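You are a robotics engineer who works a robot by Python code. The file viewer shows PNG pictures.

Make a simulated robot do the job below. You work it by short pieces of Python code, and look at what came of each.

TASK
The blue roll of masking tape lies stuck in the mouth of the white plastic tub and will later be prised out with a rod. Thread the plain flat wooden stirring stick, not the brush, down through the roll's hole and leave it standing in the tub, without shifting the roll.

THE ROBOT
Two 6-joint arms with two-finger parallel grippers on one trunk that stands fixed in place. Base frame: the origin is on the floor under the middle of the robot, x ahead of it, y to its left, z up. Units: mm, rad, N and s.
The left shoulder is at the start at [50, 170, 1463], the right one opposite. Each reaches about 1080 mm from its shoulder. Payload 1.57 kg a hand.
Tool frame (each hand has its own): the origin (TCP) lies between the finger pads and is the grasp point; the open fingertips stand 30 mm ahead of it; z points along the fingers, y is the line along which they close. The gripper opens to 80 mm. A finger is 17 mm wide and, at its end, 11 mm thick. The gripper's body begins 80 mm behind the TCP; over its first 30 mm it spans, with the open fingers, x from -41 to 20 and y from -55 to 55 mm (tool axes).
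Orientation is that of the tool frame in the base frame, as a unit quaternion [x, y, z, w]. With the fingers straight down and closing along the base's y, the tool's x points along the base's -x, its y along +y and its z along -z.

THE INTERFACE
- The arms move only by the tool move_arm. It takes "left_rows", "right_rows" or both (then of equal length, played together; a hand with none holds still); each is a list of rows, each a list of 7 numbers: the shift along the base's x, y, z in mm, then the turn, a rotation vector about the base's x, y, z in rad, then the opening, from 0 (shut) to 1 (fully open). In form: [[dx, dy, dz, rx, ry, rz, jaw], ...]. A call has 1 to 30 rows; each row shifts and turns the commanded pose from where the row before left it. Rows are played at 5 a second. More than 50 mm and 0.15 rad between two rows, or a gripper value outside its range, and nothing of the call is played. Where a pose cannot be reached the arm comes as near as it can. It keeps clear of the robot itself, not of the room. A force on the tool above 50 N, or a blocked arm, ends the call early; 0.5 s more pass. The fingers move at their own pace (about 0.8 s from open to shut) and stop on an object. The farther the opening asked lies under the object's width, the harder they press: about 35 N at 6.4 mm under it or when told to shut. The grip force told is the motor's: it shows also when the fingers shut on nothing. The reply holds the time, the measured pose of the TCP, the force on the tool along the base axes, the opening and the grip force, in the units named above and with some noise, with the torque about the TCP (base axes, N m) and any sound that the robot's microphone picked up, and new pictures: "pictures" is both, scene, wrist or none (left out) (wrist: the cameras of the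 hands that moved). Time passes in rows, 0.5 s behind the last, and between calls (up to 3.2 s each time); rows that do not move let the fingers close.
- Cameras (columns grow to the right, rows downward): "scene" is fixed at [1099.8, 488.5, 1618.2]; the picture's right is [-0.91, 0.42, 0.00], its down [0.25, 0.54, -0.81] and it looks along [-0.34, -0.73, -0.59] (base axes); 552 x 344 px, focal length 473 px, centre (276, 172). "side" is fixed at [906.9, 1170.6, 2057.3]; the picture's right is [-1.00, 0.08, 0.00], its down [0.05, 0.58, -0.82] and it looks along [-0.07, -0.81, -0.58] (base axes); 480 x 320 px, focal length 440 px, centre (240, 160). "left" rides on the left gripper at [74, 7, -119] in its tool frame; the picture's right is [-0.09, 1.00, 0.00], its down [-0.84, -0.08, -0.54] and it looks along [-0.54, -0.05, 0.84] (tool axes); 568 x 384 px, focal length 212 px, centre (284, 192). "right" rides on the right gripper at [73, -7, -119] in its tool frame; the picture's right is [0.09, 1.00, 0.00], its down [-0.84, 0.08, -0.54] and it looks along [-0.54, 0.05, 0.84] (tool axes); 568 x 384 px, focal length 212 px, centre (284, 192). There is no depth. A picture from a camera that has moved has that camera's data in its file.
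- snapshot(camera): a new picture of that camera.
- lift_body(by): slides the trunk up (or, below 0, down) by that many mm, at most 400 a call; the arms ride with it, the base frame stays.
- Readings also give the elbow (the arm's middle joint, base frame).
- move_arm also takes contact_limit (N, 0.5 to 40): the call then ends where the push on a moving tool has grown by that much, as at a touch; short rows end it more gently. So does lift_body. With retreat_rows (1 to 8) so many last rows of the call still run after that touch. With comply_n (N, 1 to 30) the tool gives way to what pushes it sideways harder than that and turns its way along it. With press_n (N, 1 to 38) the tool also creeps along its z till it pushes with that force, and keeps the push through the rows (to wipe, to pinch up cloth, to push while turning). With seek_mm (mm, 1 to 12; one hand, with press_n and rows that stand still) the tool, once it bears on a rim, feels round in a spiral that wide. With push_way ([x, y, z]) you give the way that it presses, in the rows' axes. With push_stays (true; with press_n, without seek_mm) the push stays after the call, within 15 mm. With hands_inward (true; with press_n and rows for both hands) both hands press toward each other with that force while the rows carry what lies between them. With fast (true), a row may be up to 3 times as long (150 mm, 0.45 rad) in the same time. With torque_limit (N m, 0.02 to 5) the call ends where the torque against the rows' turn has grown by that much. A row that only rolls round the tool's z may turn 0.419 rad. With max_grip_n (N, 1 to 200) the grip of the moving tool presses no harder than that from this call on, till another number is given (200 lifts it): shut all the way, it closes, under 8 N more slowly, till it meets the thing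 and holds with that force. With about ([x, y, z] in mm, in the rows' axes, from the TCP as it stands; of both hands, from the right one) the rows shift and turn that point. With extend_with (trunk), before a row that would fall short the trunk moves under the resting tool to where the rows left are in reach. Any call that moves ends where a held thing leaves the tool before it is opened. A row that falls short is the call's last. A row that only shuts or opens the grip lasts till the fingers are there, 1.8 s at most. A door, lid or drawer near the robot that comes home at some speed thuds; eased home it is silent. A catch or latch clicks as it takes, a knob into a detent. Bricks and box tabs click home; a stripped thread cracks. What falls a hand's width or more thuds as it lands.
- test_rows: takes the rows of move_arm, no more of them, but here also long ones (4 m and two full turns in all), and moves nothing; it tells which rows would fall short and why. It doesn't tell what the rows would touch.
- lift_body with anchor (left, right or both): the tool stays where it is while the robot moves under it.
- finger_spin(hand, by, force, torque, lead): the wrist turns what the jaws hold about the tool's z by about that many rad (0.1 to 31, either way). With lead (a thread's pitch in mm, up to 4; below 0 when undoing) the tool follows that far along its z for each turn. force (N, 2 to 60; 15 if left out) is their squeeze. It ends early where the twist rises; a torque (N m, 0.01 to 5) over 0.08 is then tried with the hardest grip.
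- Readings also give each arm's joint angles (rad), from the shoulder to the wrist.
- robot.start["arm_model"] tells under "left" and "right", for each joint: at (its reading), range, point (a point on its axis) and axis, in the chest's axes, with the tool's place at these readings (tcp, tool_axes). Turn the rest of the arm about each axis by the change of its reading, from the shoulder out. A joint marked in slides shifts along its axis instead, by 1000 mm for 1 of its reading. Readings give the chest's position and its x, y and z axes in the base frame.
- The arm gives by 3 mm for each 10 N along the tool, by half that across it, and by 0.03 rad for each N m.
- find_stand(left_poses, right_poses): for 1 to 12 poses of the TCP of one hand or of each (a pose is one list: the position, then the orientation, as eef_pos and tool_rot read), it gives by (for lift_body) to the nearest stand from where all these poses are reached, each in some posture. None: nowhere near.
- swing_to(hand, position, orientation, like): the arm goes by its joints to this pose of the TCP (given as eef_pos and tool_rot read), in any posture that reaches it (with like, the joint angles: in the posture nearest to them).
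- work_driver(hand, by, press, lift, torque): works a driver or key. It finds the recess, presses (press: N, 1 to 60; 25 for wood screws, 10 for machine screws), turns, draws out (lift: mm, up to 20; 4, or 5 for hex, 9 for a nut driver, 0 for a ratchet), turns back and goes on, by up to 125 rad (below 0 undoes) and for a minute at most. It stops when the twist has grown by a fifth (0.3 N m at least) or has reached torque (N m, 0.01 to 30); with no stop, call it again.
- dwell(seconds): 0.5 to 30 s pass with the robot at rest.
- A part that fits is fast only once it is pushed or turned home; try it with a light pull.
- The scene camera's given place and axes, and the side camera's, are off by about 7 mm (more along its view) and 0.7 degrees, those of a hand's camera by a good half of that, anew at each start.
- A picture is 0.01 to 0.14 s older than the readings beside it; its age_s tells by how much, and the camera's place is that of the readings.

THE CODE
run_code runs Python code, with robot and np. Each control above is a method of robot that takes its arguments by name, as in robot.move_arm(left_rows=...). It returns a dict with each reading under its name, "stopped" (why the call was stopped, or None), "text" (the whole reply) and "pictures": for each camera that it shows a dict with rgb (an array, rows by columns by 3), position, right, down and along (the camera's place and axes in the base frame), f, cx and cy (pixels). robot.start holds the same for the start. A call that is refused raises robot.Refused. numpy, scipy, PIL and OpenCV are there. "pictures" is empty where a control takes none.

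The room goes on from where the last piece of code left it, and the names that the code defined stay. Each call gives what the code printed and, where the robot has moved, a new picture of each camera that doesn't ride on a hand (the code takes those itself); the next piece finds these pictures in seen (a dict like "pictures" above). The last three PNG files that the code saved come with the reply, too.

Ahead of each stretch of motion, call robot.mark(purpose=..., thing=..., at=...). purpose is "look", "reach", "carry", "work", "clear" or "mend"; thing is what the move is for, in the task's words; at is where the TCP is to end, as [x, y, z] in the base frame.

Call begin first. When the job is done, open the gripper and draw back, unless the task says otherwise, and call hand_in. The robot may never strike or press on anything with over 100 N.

Request:
begin()

```text
The code runs in /workdir/runs/start0.
time_s: 0.0
left_eef_pos: [793.9, 169.8, 1240.8]
left_tool_rot: [0.001, 1.0, 0.0, 0.0]
left_contact_force: [0.1, 0.3, 0.0]
left_moment: [0.03, -0.01, 0.0]
left_width: 79.9
left_finger_force: 0.0
left_joint angles: [0.0, 0.0, 0.145, 0.195, 0.0, -1.571, 0.0]
left_elbow: [691.5, 172.3, 1459.3]
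right_eef_pos: [525.5, -384.9, 1241.0]
right_tool_rot: [0.0, 1.0, 0.0, -0.001]
right_contact_force: [0.2, 0.3, -0.7]
right_moment: [-0.01, 0.03, 0.0]
right_width: 80.1
right_finger_force: 0.0
right_joint angles: [0.428, 0.0, 0.061, 0.058, 0.0, -1.571, -0.428]
right_elbow: [432.9, -345.4, 1464.1]
trunk travel left (down, up): [-968.0, 2.0]
chest position: [1.8, 0.3, 1462.3]
chest axes: [[1.0, 0.0, -0.0014], [0.0, 1.0, 0.0003], [0.0014, -0.0003, 1.0]]
at 0 s; pictures: scene, side
```

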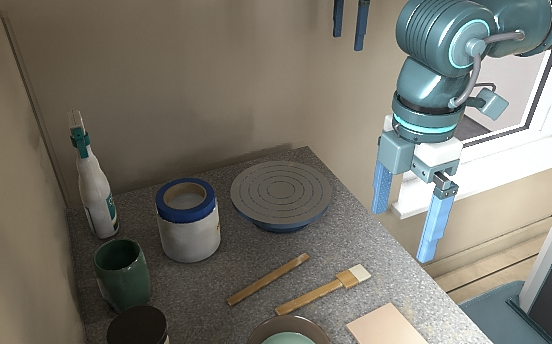

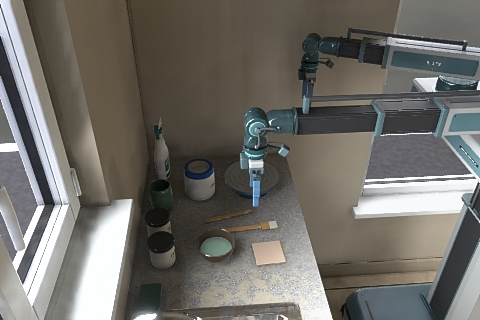

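```python
from PIL import Image
import json
print(robot.start.keys())
print(json.dumps(robot.start['arm_model'],default=str))
P={}
for c in ['scene','side','left','right']:
    r=robot.snapshot(camera=c)
    P[c]=r['pictures'][c]
    print(c,{k:v for k,v in P[c].items() if k!='rgb'})
def save(rgb,name,box=None,s=3):
    im=Image.fromarray(np.asarray(rgb).astype(np.uint8))
    if box: im=im.crop(box)
    im=im.resize((int(im.width*s),int(im.height*s)),Image.BICUBIC)
    im.save(name)
save(P['scene']['rgb'],'a.png',s=2.5)
save(P['left']['rgb'],'b.png',s=2.5)
save(P['right']['rgb'],'c.png',s=2.5)
```

```text
dict_keys(['stopped', 'text', 'time_s', 'left_eef_pos', 'left_tool_rot', 'left_contact_force', 'left_moment', 'left_width', 'left_finger_force', 'left_joint angles', 'left_elbow', 'right_eef_pos', 'right_tool_rot', 'right_contact_force', 'right_moment', 'right_width', 'right_finger_force', 'right_joint angles', 'right_elbow', 'trunk travel left (down, up)', 'chest position', 'chest axes', 'pictures', 'arm_model'])
{"left": {"at": [0.0, 0.0, 0.14573, 0.19635, 0.0, -1.57045, 0.0], "range": [[-1.8675, 1.8675], [0.0, 0.0], [0.0, 0.24435], [0.0, 0.24435], [-2.86234, 2.86234], [-2.00713, 2.00713], [-3.00197, 3.00197]], "point": [[48.1, 170.4, -109.3], [48.0, 170.5, 0.7], [473.7, 170.5, 1.3], [690.0, 170.5, 1.6], [690.0, 170.5, 1.6], [790.0, 170.5, 1.8], [790.1, 170.5, -63.2]], "axis": [[-0.0014, 0.0003, 1.0], [0.0, 0.0, 0.0], [1.0, 0.0, 0.0014], [1.0, 0.0, 0.0014], [-1.0, 0.0, -0.0014], [0.0, -1.0, 0.0003], [-0.0017, 0.0003, 1.0]], "slides": [false, false, true, true, false, false, false], "tcp": [790.3, 170.4, -218.2], "tool_axes": [[-1.0, 0.0, -0.0017], [0.0, 1.0, -0.0003], [0.0017, -0.0003, -1.0]]}, "right": {"at": [0.42708, 0.00017, 0.06178, 0.05829, 0.00017, -1.57045, -0.42726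], "range": [[-1.8675, 1.8675], [0.0, 0.0], [0.0, 0.24435], [0.0, 0.24435], [-2.86234, 2.86234], [-2.00713, 2.00713], [-3.00197, 3.00197]], "point": [[48.1, -169.6, -109.2], [48.0, -169.5, 0.8], [359.1, -311.1, 1.3], [430.3, -343.6, 1.4], [430.3, -343.6, 1.4], [521.3, -385.0, 1.6], [521.4, -385.0, -63.4]], "axis": [[0.0014, -0.0003, -1.0], [0.0, 0.0, 0.0], [0.9102, -0.4143, 0.0014], [0.9102, -0.4143, 0.0014], [0.9102, -0.4143, 0.0014], [-0.4143, -0.9102, -0.0004], [0.0017, -0.0004, -1.0]], "slides": [false, false, true, true, false, false, false], "tcp": [521.7, -385.1, -218.4], "tool_axes": [[-1.0, 0.0, -0.0017], [0.0, 1.0, -0.0004], [0.0017, -0.0004, -1.0]]}}
scene {'position': array([1099.8,  488.5, 1618.2]), 'right': array([-0.9062,  0.4228,  0.    ]), 'down': array([ 0.2499,  0.5357, -0.8066]), 'along': array([-0.341 , -0.731 , -0.5911]), 'f': 472.6, 'cx': 276.0, 'cy': 172.0, 'age_s': 0.034}
side {'position': array([ 906.9, 1170.6, 2057.3]), 'right': array([-0.9965,  0.0834,  0.    ]), 'down': array([ 0.0482,  0.5762, -0.8159]), 'along': array([-0.068 , -0.813 , -0.5783]), 'f': 439.6, 'cx': 240.0, 'cy': 160.0, 'age_s': 0.054}
left {'position': array([ 721.1,  176.8, 1360.1]), 'right': array([ 9.03e-02,  9.96e-01, -7.00e-04]), 'down': array([ 0.8369, -0.0755,  0.5422]), 'along': array([ 0.5399, -0.0496, -0.8403]), 'f': 211.8, 'cx': 284.0, 'cy': 192.0, 'age_s': 0.044}
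right {'position': array([ 451.6, -394.4, 1360.9]), 'right': array([-0.0924,  0.9957,  0.0011]), 'down': array([0.8376, 0.0772, 0.5408]), 'along': array([ 0.5384,  0.0509, -0.8411]), 'f': 211.8, 'cx': 284.0, 'cy': 192.0, 'age_s': 0.051}
at 0 s; pictures: a.png, b.png, c.png
```

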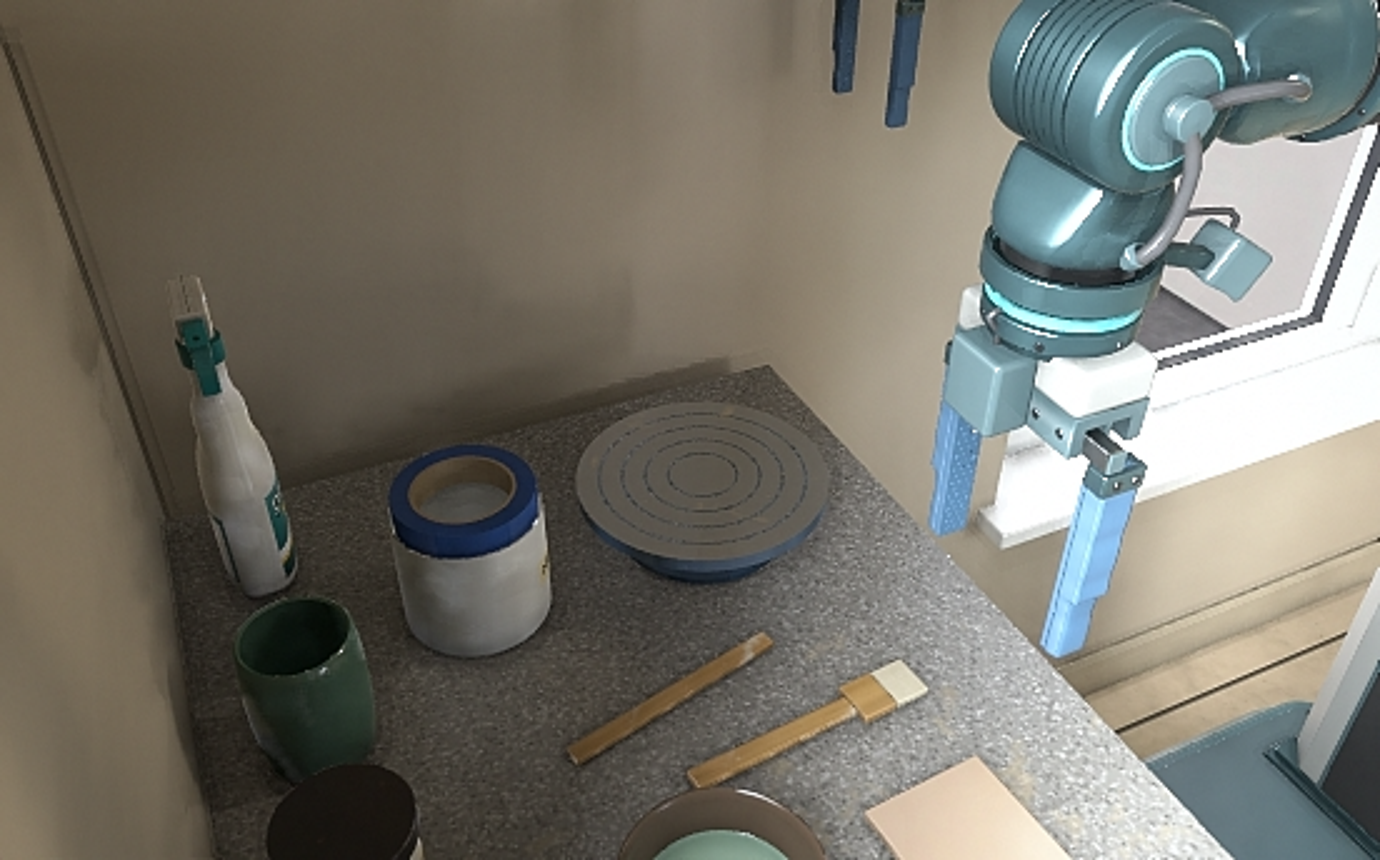

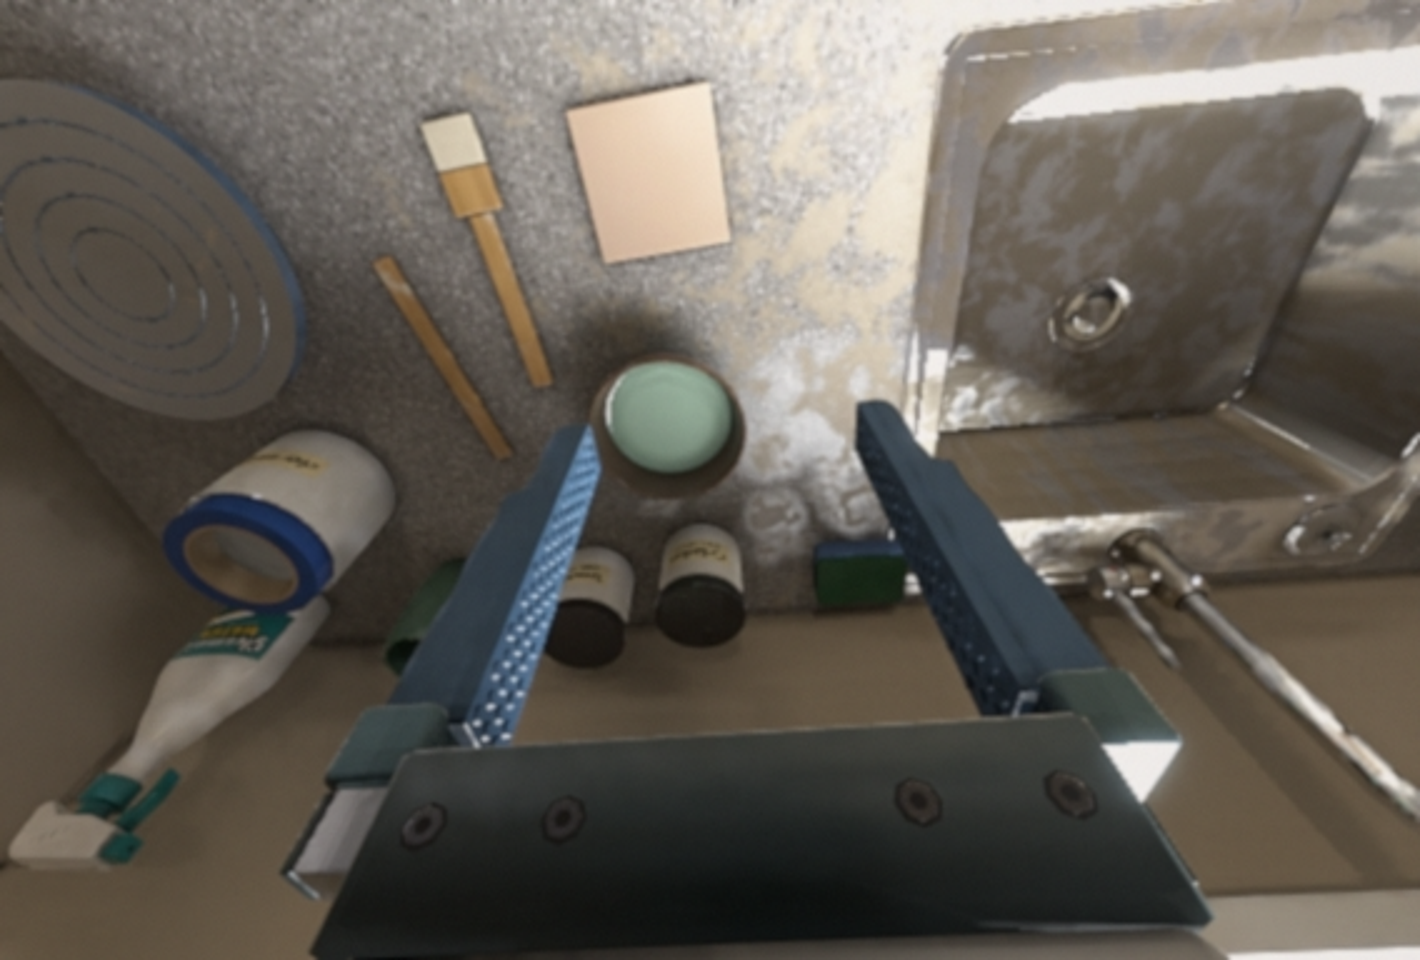

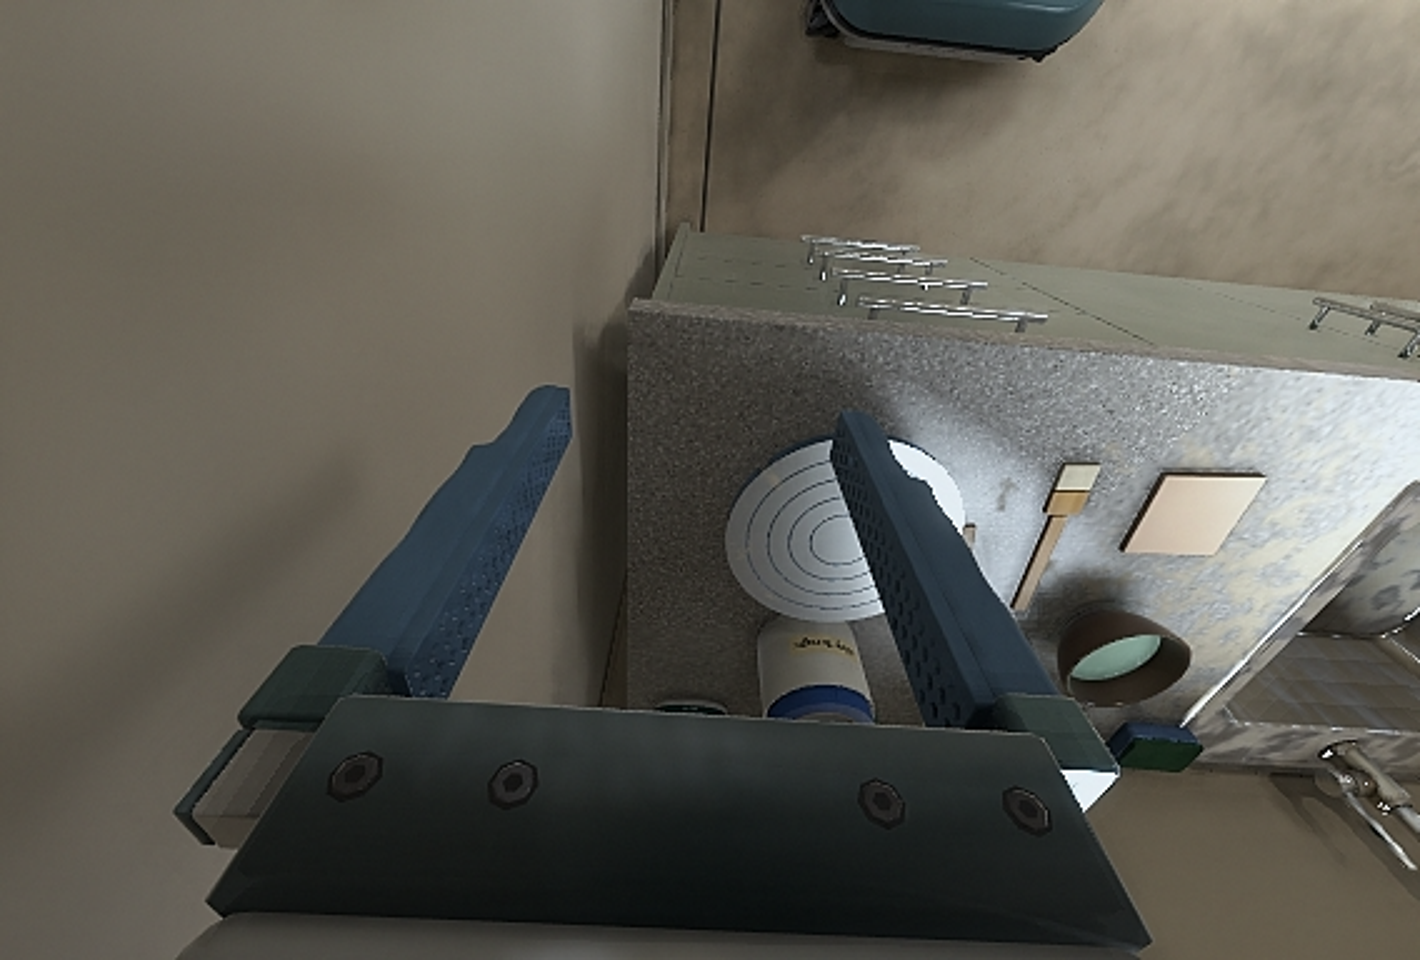

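```python
from PIL import ImageDraw
def avg(cam,n=6):
    rs=[robot.snapshot(camera=cam)['pictures'][cam] for i in range(n)]
    p=dict(rs[0]); p['rgb']=np.mean([r['rgb'] for r in rs],0)
    for k in ['position','right','down','along']:
        p[k]=np.mean([r[k] for r in rs],0)
    return p
P={c:avg(c) for c in ['scene','side','left','right']}
def crop(p,name,box,s=6,pts=None,grid=10):
    im=Image.fromarray(np.clip(p['rgb'],0,255).astype(np.uint8)).crop(box)
    im=im.resize((int(im.width*s),int(im.height*s)),Image.BICUBIC)
    d=ImageDraw.Draw(im)
    for x in range((box[0]//grid+1)*grid,box[2],grid):
        d.line([((x-box[0])*s,0),((x-box[0])*s,8)],fill=(255,255,0)); d.text(((x-box[0])*s+2,8),str(x),fill=(255,255,0))
    for y in range((box[1]//grid+1)*grid,box[3],grid):
        d.line([(0,(y-box[1])*s),(8,(y-box[1])*s)],fill=(255,255,0)); d.text((10,(y-box[1])*s-4),str(y),fill=(255,255,0))
    if pts is not None:
        for u,v in pts:
            x,y=(u-box[0])*s,(v-box[1])*s
            d.ellipse([x-1.5,y-1.5,x+1.5,y+1.5],fill=(255,0,0))
    im.save(name)
crop(P['scene'],'a.png',(140,160,390,330),6)
crop(P['side'],'b.png',(140,140,300,280),8)
crop(P['left'],'c.png',(50,30,310,260),5)
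```

```text
at 0 s; pictures: a.png, b.png, c.png
```

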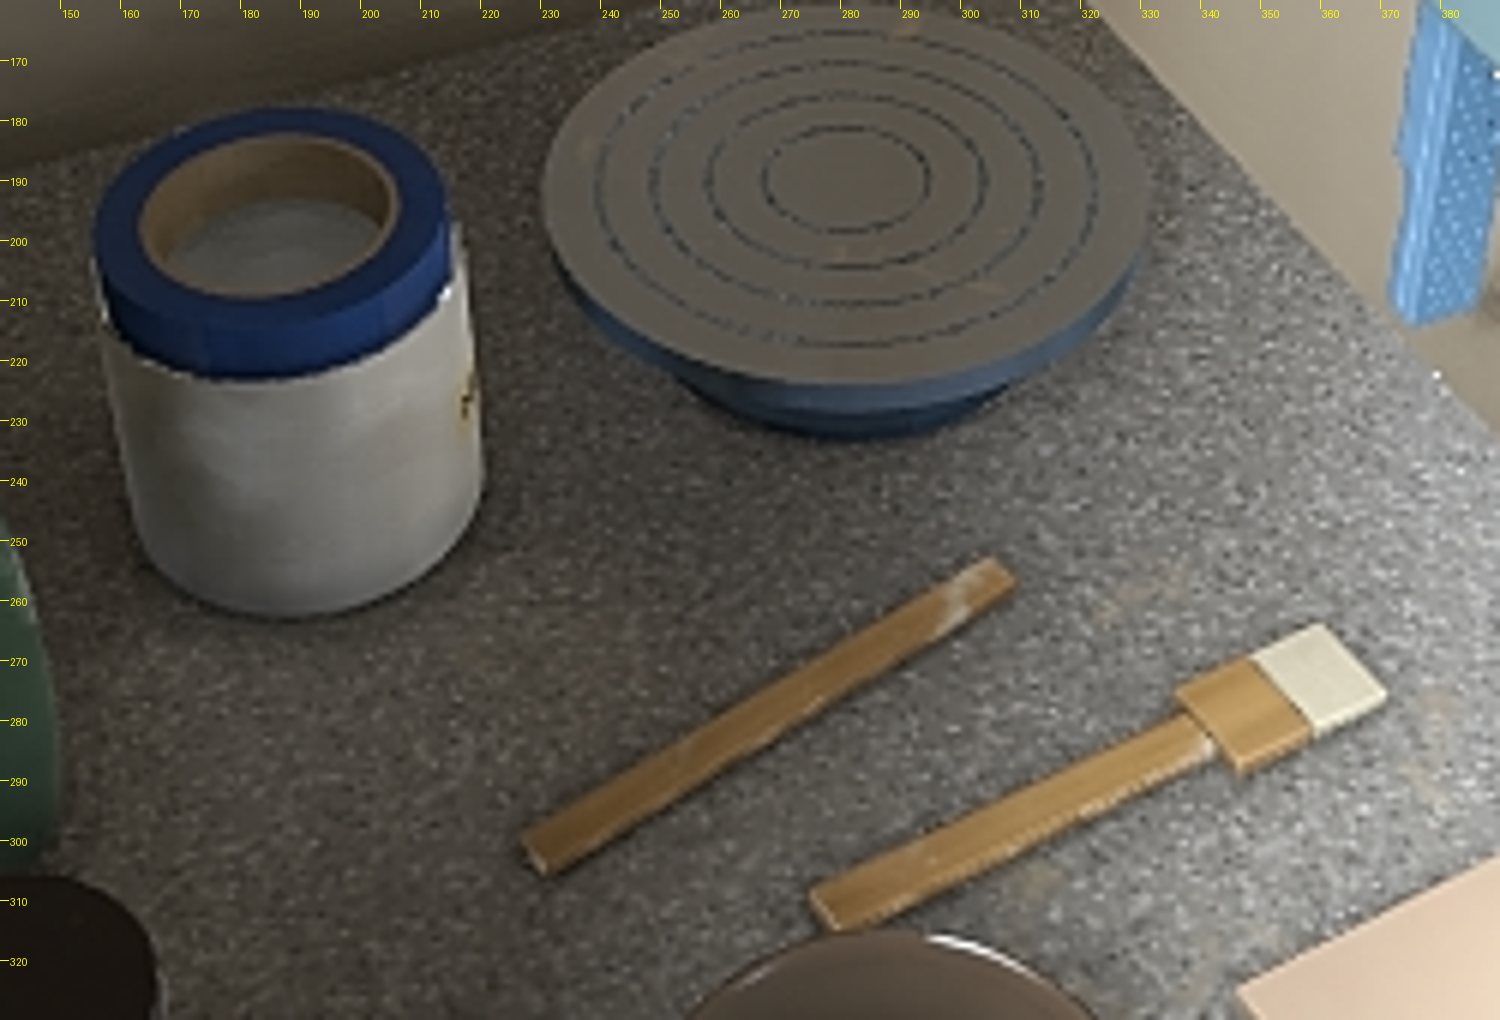

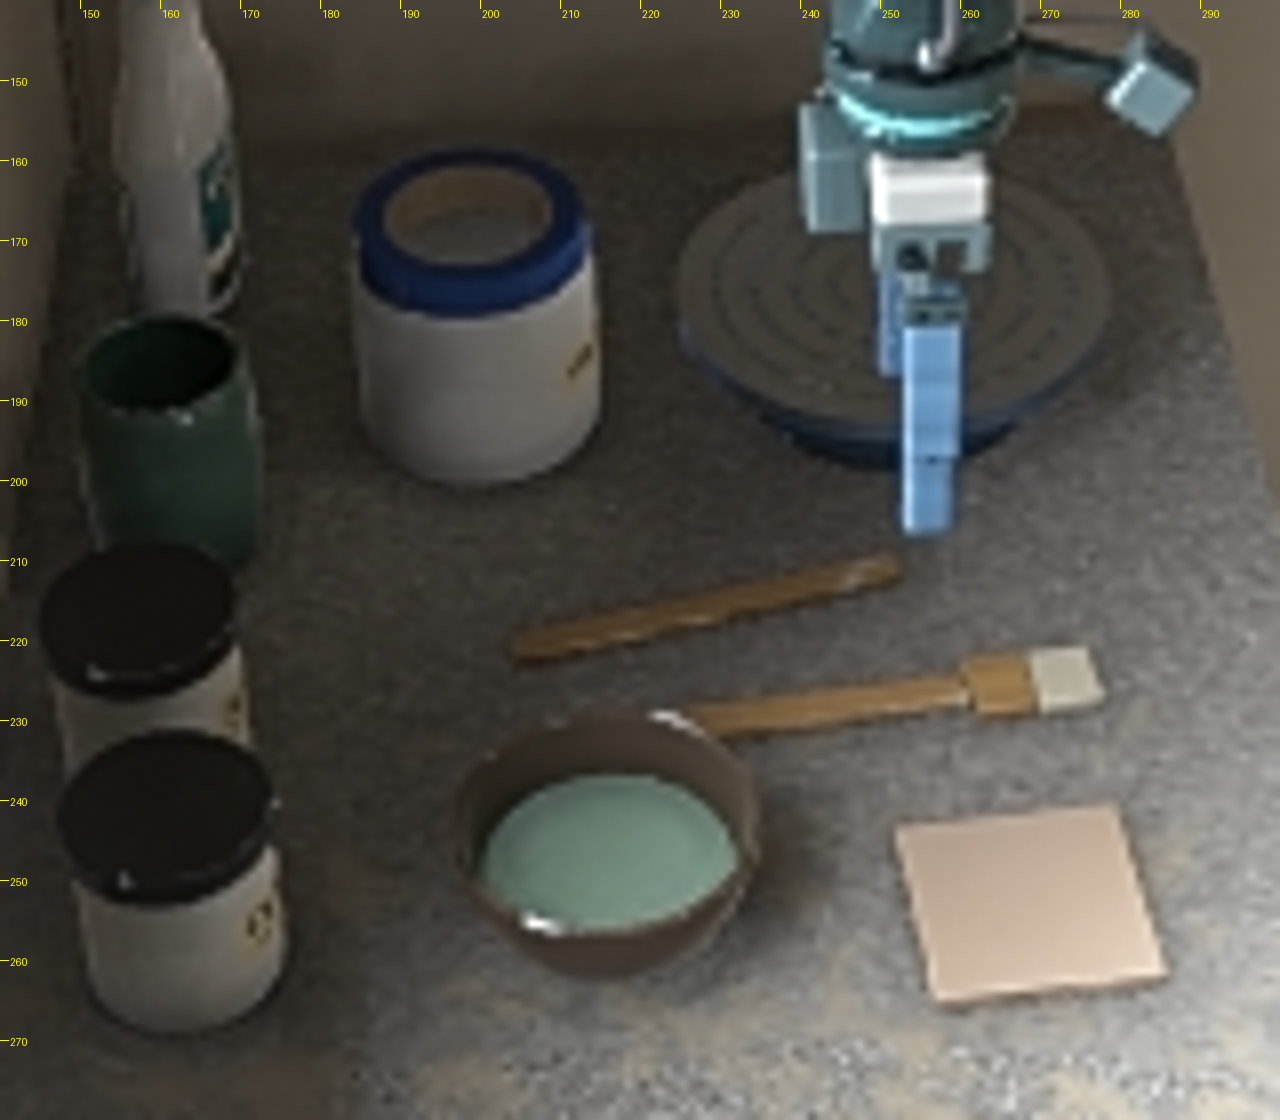

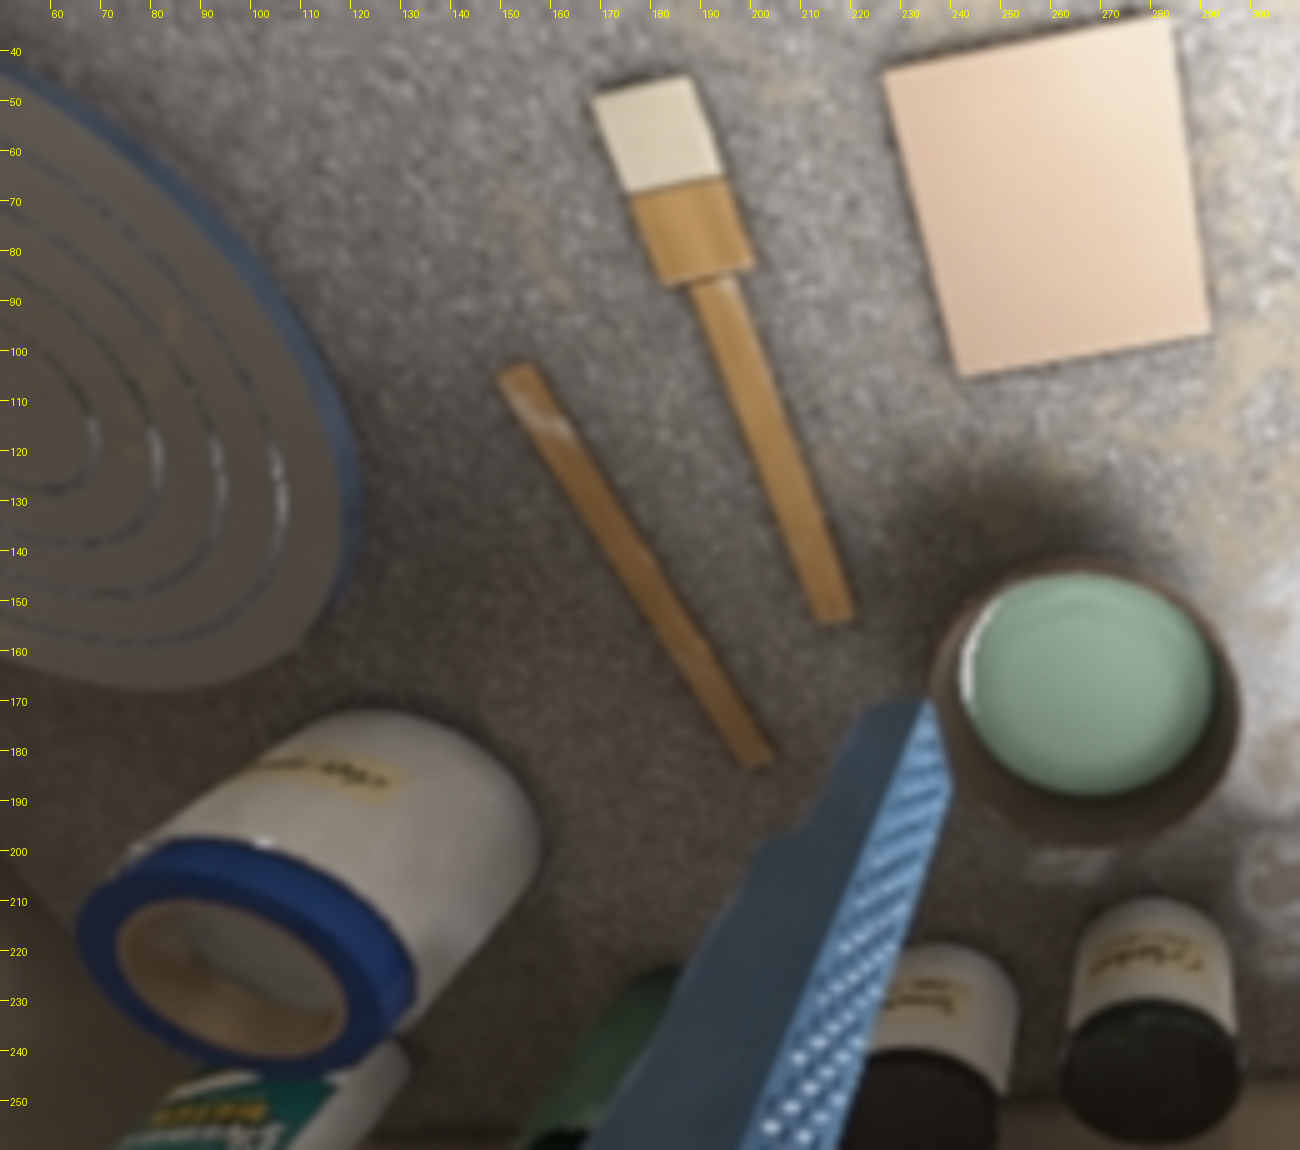

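```python
np.set_printoptions(precision=2,suppress=True,linewidth=150)
def ray(p,u,v):
    d=p['along']+p['right']*(u-p['cx'])/p['f']+p['down']*(v-p['cy'])/p['f']
    return np.array(p['position'],float),d/np.linalg.norm(d)
def proj(p,X):
    X=np.asarray(X,float)-p['position']
    z=X@p['along']
    return np.stack([p['cx']+p['f']*(X@p['right'])/z,p['cy']+p['f']*(X@p['down'])/z],-1)
def tri(obs):
    A=np.zeros((3,3));b=np.zeros(3)
    for p,u,v in obs:
        o,d=ray(p,u,v);M=np.eye(3)-np.outer(d,d);A+=M;b+=M@o
    X=np.linalg.solve(A,b)
    return X,[proj(p,X)-[u,v] for p,u,v in obs]
def onz(p,u,v,z):
    o,d=ray(p,u,v);return o+d*(z-o[2])/d[2]
sc=lambda x,y:(P['scene'],140+x/6,160+y/6)
sd=lambda x,y:(P['side'],140+x/8,140+y/8)
lf=lambda x,y:(P['left'],50+x/5,30+y/5)
rt=lambda x,y:(P['right'],x/2.5,y/2.5)
pts={'stickA':[sc(1004,568),sd(898,563),lf(514,367)],
'stickB':[sc(534,851),sd(516,646),lf(759,764)],
'hole':[sc(268,215),sd(468,213),lf(231,978)],
'brush1':[sc(1322,624),sd(1087,647),lf(591,99),rt(1062,464)],
'brush2':[sc(1387,692),sd(1106,697),lf(689,76),rt(1100,464)],
'tile1':[sc(1236,991),sd(895,828),lf(960,377),rt(1123,551)],
'tile2':[(P['scene'],977/2.5,756/2.5),sd(1114,806),lf(883,72),rt(1167,473)],
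'tile3':[sd(1167,972),lf(1169,14),rt(1265,477)],
'tile4':[sd(935,1000),lf(1212,331),rt(1214,555)],
}
for k,o in pts.items():
    X,e=tri(o);print(k,X,np.array(e).round(1).tolist())
    
crop(P['right'],'a.png',(280,150,520,300),6)
```

```text
stickA [766.55 -72.18 940.47] [[1.9, 0.7], [-2.7, -0.7], [-1.3, -4.2]]
stickB [944.57 -32.03 939.56] [[2.0, 0.3], [-1.9, -0.9], [0.2, -1.8]]
hole [ 958.98 -207.23 1055.96] [[2.8, 0.4], [-1.7, 0.0], [-1.8, -0.4]]
brush1 [682.5  -24.23 920.5 ] [[-2.3, 1.5], [-2.7, 0.2], [-4.4, -8.7], [2.2, -0.3]]
brush2 [679.38  11.24 921.72] [[-1.5, 1.8], [-2.8, 0.3], [-4.5, -8.8], [2.0, 0.0]]
tile1 [782.81  87.01 925.16] [[-1.5, 1.0], [-2.4, 0.0], [-1.9, -6.6], [1.6, 1.0]]
tile2 [684.44  79.76 922.84] [[-1.8, 1.8], [-2.4, 0.0], [-2.5, -8.9], [1.3, 0.6]]
tile3 [679.51 178.1  921.91] [[-3.1, 0.6], [-1.1, -7.7], [0.9, 0.3]]
tile4 [777.67 185.8  925.1 ] [[-2.9, 0.1], [-0.7, -5.5], [1.1, 0.5]]
at 0 s; pictures: a.png
```

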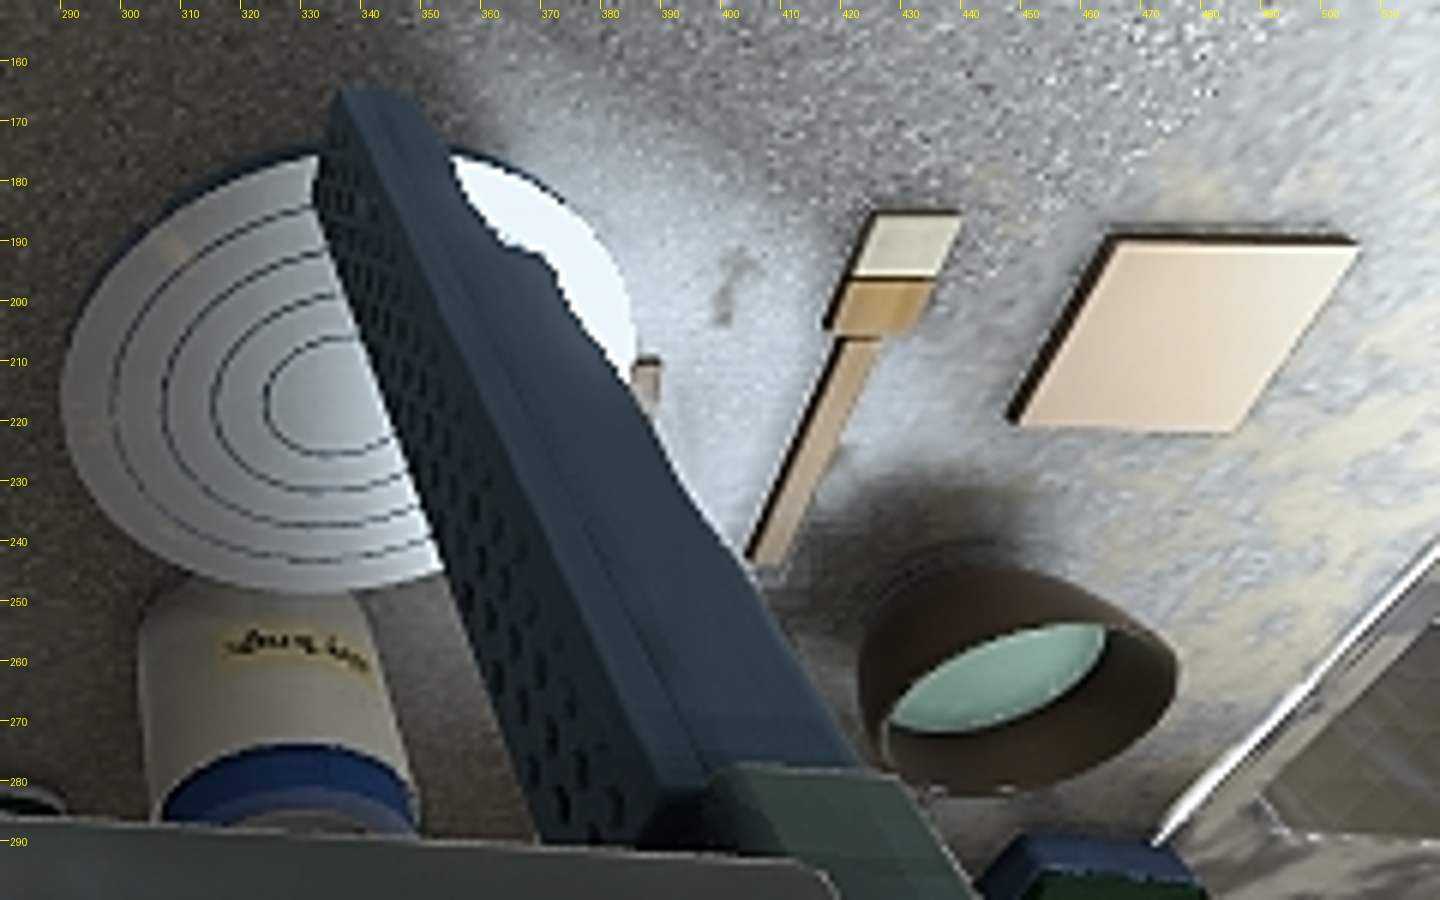

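```python
from scipy.spatial.transform import Rotation as Rot
st=robot.snapshot(camera='left')
print(st.keys())
S=robot.start
def tips(pos,q,w=80):
    R=Rot.from_quat(q).as_matrix()
    L=[[x,s*(w/2+t),30] for s in(-1,1) for t in (0,11) for x in(-8.5,8.5)]
    return np.array(pos)+np.array(L)@R.T
TL=tips(S['left_eef_pos'],S['left_tool_rot']);TR=tips(S['right_eef_pos'],S['right_tool_rot'])
print(proj(P['scene'],TL),proj(P['scene'],TR),proj(P['left'],TL),proj(P['right'],TR))
crop(P['scene'],'a.png',(320,0,480,280),5,pts=np.vstack([proj(P['scene'],TL),proj(P['scene'],TR)]))
crop(P['left'],'b.png',(200,140,400,230),7,pts=proj(P['left'],TL))
crop(P['right'],'c.png',(180,140,380,230),7,pts=proj(P['right'],TR))
```

```text
dict_keys(['stopped', 'text', 'taken', 'pictures'])
[[368.19 220.55]
 [379.26 216.82]
 [363.4  215.37]
 [374.37 211.73]
 [407.23 262.89]
 [419.06 258.32]
 [413.26 269.44]
 [425.2  264.72]] [[330.32  42.3 ]
 [336.62  41.15]
 [327.95  40.73]
 [334.21  39.6 ]
 [348.7   54.45]
 [355.24  53.17]
 [351.39  56.23]
 [357.96  54.93]] [[235.39 180.37]
 [230.69 161.16]
 [222.06 181.4 ]
 [216.62 162.31]
 [334.89 172.64]
 [335.83 152.51]
 [348.93 171.55]
 [350.69 151.29]] [[236.16 173.86]
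 [235.5  153.96]
 [222.22 172.73]
 [220.75 152.69]
 [334.84 181.85]
 [339.72 162.89]
 [348.05 182.92]
 [353.65 164.09]]
at 0 s; pictures: a.png, b.png, c.png
```

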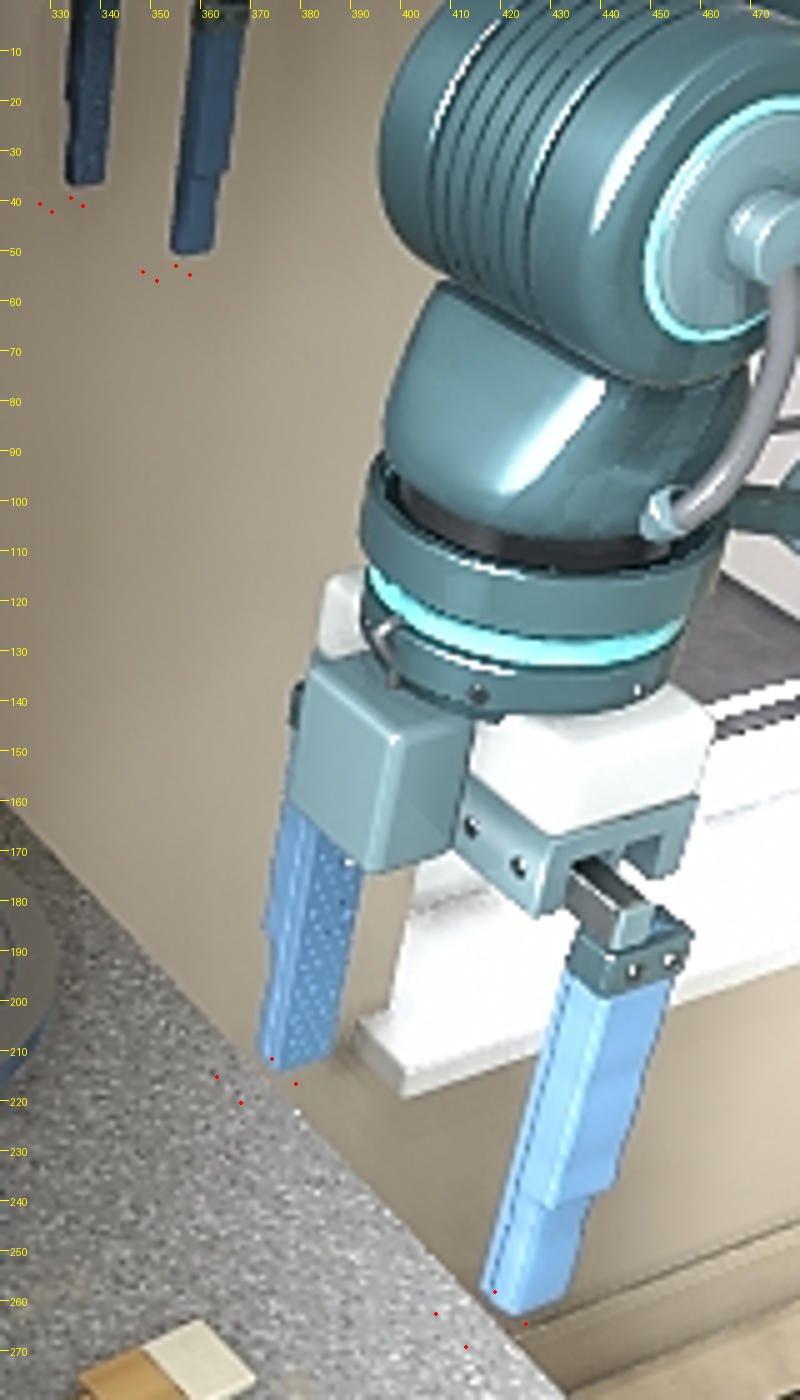

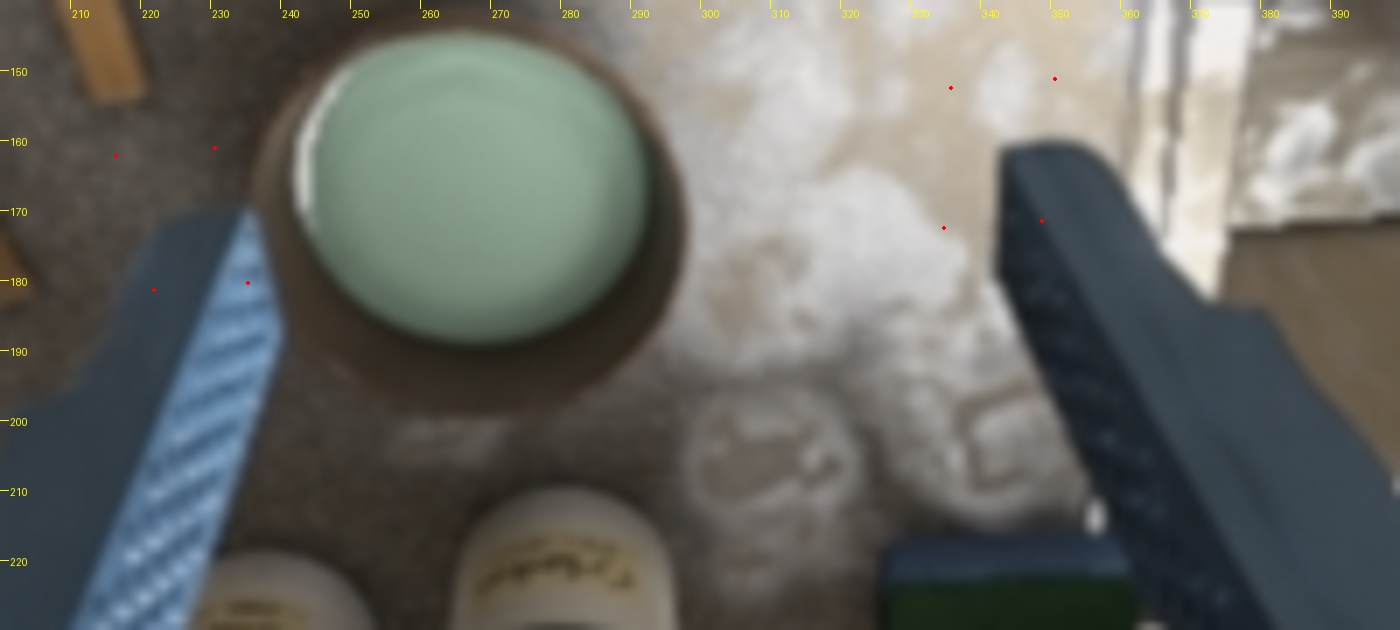

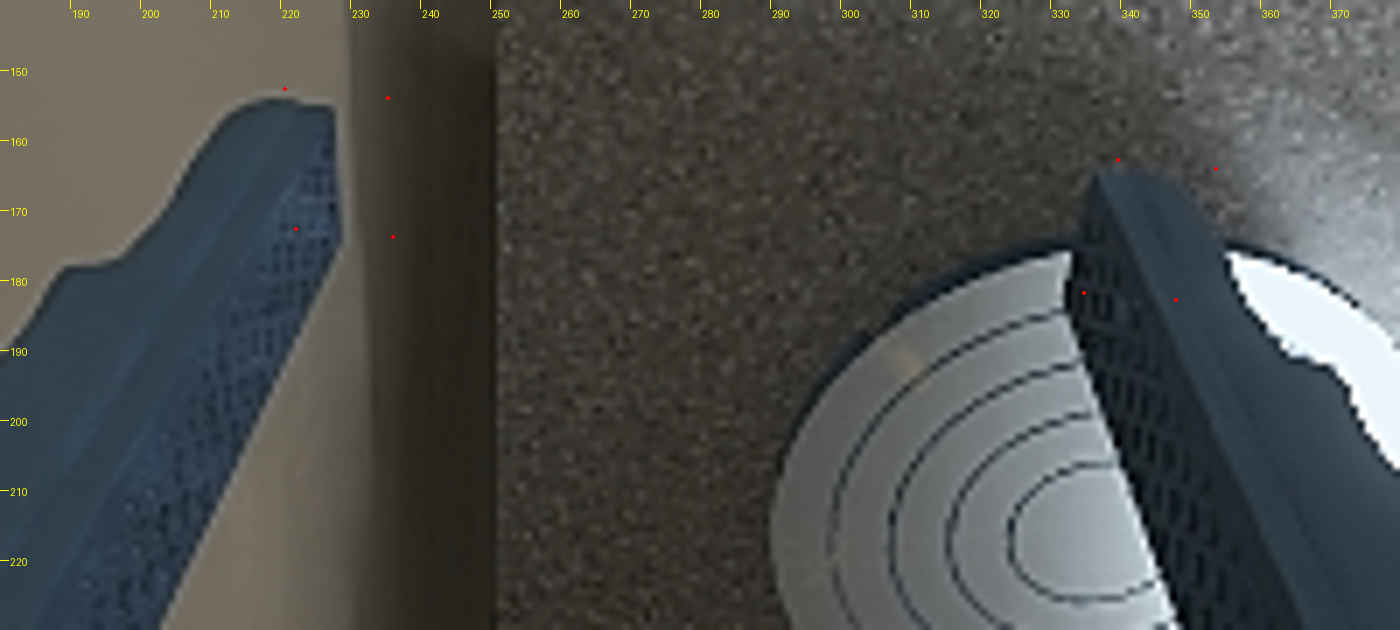

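```python
from scipy.optimize import least_squares
for c in P: P[c]['cam']=c
CAMS=['scene','side','left','right']
def corr(p,e):
    B=np.stack([p['right'],p['down'],p['along']],1)
    U,_,Vt=np.linalg.svd(B);B=U@Vt
    q=dict(p);q['position']=p['position']+B@e[:3]
    B2=B@Rot.from_rotvec(e[3:6]).as_matrix()
    q['right'],q['down'],q['along']=B2.T
    return q
def toolpt(hand,r,L):
    return np.array(r[hand+'_eef_pos'])+Rot.from_quat(r[hand+'_tool_rot']).apply(L)
known=[] # pic,u,v,hand,reading,(sx,sy,outer)
for (u,v,k) in [(235.4,169.7,(1,-1,0)),(240.4,186.9,(-1,-1,0)),(343.1,161.1,(1,1,0)),(342.4,179.3,(-1,1,0))]: known.append((P['left'],u,v,'left',k))
for (u,v,k) in [(227.7,155.1,(1,-1,0)),(228.9,174,(-1,-1,0)),(336.9,164.3,(1,1,0)),(332,183.6,(-1,1,0))]: known.append((P['right'],u,v,'right',k))
for (u,v,k) in [(375,214,(-1,-1,0)),(386,211.4,(1,-1,0)),(422.6,263,(-1,1,1)),(432.4,259.6,(1,1,1)),(416.4,258,(-1,1,0))]: known.append((P['scene'],u,v,'left',k))
for (u,v,k) in [(335,37,(-1,-1,0)),(340.8,36.4,(1,-1,0)),(355.6,50.8,(-1,1,1)),(362.2,50,(1,1,1))]: known.append((P['scene'],u,v,'right',k))
for (u,v,k) in [(252.9,206.6,(-1,1,1)),(258.9,206.6,(1,1,1))]: known.append((P['side'],u,v,'left',k))
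r6=lambda x,y:(P['right'],280+x/6,150+y/6)
pts={'stickA':[sc(1004,568),sd(898,563),lf(514,367),r6(648,363)],
'stickB':[sc(534,851),sd(516,646),lf(759,764)],
'hole':[sc(268,215),sd(468,213),lf(231,978)],
'brush1':[sc(1322,624),sd(1087,647),lf(591,99),r6(877,215)],
'brush2':[sc(1387,692),sd(1106,697),lf(689,76),r6(962,215)],
'brushend':[sc(823,910),lf(836,622),r6(766,563)],
'tile1':[sc(1236,991),sd(895,828),lf(960,377),r6(1018,425)],
'tile2':[(P['scene'],977/2.5,756/2.5),sd(1114,806),lf(883,72),r6(1117,240)],
'tile3':[sd(1167,972),lf(1169,14),r6(1361,244)],
'tile4':[sd(935,1000),lf(1212,331),r6(1236,433)],
'turn':[sc(846,179),(P['left'],124/2.5,272/2.5),r6(332,394)],
'corner':[(P['scene'],768/2.5,366/2.5),rt(629,308)],
}
def BA(pts,known,verbose=True,extra=None):
    names=list(pts)
    x0=np.concatenate([np.zeros(24),[8,30,10]]+[tri(pts[k])[0] for k in names])
    def res(x):
        E={c:x[6*i:6*i+6] for i,c in enumerate(CAMS)};hw,tz,th=x[24:27]
        X={k:x[27+3*i:30+3*i] for i,k in enumerate(names)}
        r=[];cache={}
        def C(p):
            if id(p) not in cache: cache[id(p)]=corr(p,E[p['cam']])
            return cache[id(p)]
        for c in CAMS:
            s=1 if c in('scene','side') else .6
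            r+=list(E[c][:3]/(np.array([5,5,8])*s))+list(E[c][3:]/(0.009*s))
        r+=[(hw-8)/1,(tz-30)/1,(th-10)/1.5]
        for p,u,v,h,k in known:
            r+=list((proj(C(p),toolpt(h,S,[k[0]*hw,k[1]*(40+k[2]*th),tz]))-[u,v])/0.8)
        for k in names:
            for p,u,v in pts[k]: r+=list((proj(C(p),X[k])-[u,v])/(1.2 if k in('hole','turn','corner') else .6))
        for a,b in [('tile1','tile2'),('tile1','tile3'),('tile1','tile4'),('stickA','stickB'),('brush1','brush2')]:
            r.append((X[a][2]-X[b][2])/0.5)
        if extra: r+=extra(X,C)
        return np.array(r)
    s=least_squares(res,x0,x_scale='jac',loss='soft_l1',f_scale=2)
    x=s.x;E={c:x[6*i:6*i+6] for i,c in enumerate(CAMS)};X={k:x[27+3*i:30+3*i] for i,k in enumerate(names)}
    sdv=np.sqrt(np.diag(np.linalg.inv(s.jac.T@s.jac)))
    if verbose:
        print('cost',s.cost,x[24:27])
        for c in CAMS: print(c,E[c][:3],np.degrees(E[c][3:]))
        for i,k in enumerate(names): print(k,X[k],sdv[27+3*i:30+3*i],[(proj(corr(p,E[p['cam']]),X[k])-[u,v]).round(1).tolist() for p,u,v in pts[k]])
    return E,X
E,X=BA(pts,known)
print(np.linalg.norm(X['stickA']-X['stickB']))
```

```text
cost 18.13045341520741 [ 7.8  29.14 10.35]
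scene [-5.53  4.67  6.39] [-0.21 -0.19  0.07]
side [-2.17  0.03  3.93] [-0.13 -0.45 -0.02]
left [-4.11 -4.23  2.15] [ 0.5  -0.17 -0.  ]
right [ 5.02 -1.43  6.48] [-0.14 -0.4   0.11]
stickA [769.59 -90.74 915.59] [1.39 1.49 2.27] [[0.3, 0.2], [0.0, 0.1], [-0.3, 0.2], [-0.0, 0.1]]
stickB [952.42 -48.53 915.59] [1.74 1.83 2.31] [[-0.0, 0.2], [0.3, -0.0], [-0.1, 0.1]]
hole [ 967.99 -231.43 1032.77] [2.16 4.83 4.36] [[-0.1, -0.0], [0.2, 0.2], [-0.0, 0.1]]
brush1 [687.73 -26.03 915.89] [1.36 1.39 2.16] [[-0.2, -0.2], [-0.1, -0.0], [0.3, -0.2], [-0.1, -0.0]]
brush2 [684.79   8.51 915.88] [1.36 1.34 2.16] [[0.2, 0.2], [-0.3, 0.2], [-0.4, 0.1], [0.1, 0.0]]
brushend [883.15   8.42 917.26] [1.57 1.5  2.53] [[-0.1, 0.0], [0.0, -0.3], [-0.1, 0.3]]
tile1 [787.96  83.69 917.65] [1.4  1.35 2.38] [[-0.0, -0.1], [0.1, 0.1], [0.4, -0.3], [-0.5, 0.3]]
tile2 [689.87  76.18 917.47] [1.38 1.3  2.37] [[-0.3, -0.2], [0.1, -0.3], [0.1, -0.0], [0.5, 0.1]]
tile3 [682.94 174.38 917.61] [1.48 1.33 2.42] [[-0.2, -0.0], [-0.0, -0.1], [0.0, 0.1]]
tile4 [781.19 182.15 917.78] [1.54 1.4  2.43] [[0.1, 0.1], [0.2, 0.1], [-0.3, -0.4]]
turn [ 756.1  -243.14  967.5 ] [1.81 2.39 2.79] [[0.1, -0.1], [-0.1, 0.5], [0.2, -0.6]]
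corner [ 578.62 -448.28  907.81] [2.39 2.76 4.52] [[0.6, 0.3], [-0.4, 0.4]]
187.63733361907626
at 0 s; pictures: none, as the robot has not moved
```

```python
A=X['stickA'].copy();B=X['stickB'].copy()
u=(B-A);u[2]=0;u/=np.linalg.norm(u);yaw=np.arctan2(u[1],u[0]);print(np.degrees(yaw))
def Rtool(phi,down):
    # tool z toward heading phi, 'down' rad under level, camera on top
    z=np.array([np.cos(phi)*np.cos(down),np.sin(phi)*np.cos(down),-np.sin(down)])
    x=np.array([np.cos(phi)*np.sin(down),np.sin(phi)*np.sin(down),np.cos(down)])
    return Rot.from_matrix(np.stack([x,np.cross(z,x),z],1))
Rg=Rot.from_euler('z',yaw)*Rot.from_quat([0,1,0,0])
G=A+u*20;G[2]=941
p0=np.array(S['left_eef_pos']);R0=Rot.from_quat(S['left_tool_rot'])
def row(pa,Ra,pb,Rb,j): return list(map(float,np.r_[pb-pa,(Rb*Ra.inv()).as_rotvec(),j]))
print(robot.test_rows(left_rows=[row(p0,R0,G+[0,0,80],Rg,.5)])['text'])
print(robot.test_rows(left_rows=[row(p0,R0,p0+[0,0,-30],R0,.5)])['text'])
print(robot.test_rows(left_rows=[row(p0,R0,p0+[0,0,-100],R0,.5)])['text'])
print(robot.test_rows(left_rows=[row(p0,R0,np.r_[G[:2],p0[2]],Rg,.5)])['text'])
for ph in(-30,-45,-60,-70):
    Rf=Rtool(np.radians(ph),np.radians(15))
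    foot=np.array([968,-231,913.]);T=foot-Rf.apply([-168,0,28])
    print(ph,T,robot.find_stand(left_poses=[list(T)+list(Rf.as_quat())])['text'])
print(robot.find_stand(left_poses=[list(G)+list(Rg.as_quat())])['text'])
```

```text
12.99877313786795
left hand would fall short: row 1 (row 1: the arm can't take that pose from this posture; short by 336.0 mm and 0.227 rad; no clear posture reaches the last pose from here; with extend_with the robot looks for a place from which the rows are in reach)
left hand would fall short: row 1 (row 1: the arm can't take that pose from this posture; short by 30.0 mm and 0.0 rad; no clear posture reaches the last pose from here; with extend_with the robot looks for a place from which the rows are in reach)
left hand would fall short: row 1 (row 1: the arm can't take that pose from this posture; short by 99.0 mm and 0.0 rad; the last pose is in reach with the trunk moved by -100.0 mm; with extend_with the robot looks for a place from which the rows are in reach)
every row is in reach
-30 [ 982.23 -239.22 1082.52] by: None
-45 [ 979.62 -242.62 1082.52] by: None
-60 [ 976.22 -245.23 1082.52] by: None
-70 [ 973.62 -246.44 1082.52] by: None
by: None
at 0 s; pictures: scene, side
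```

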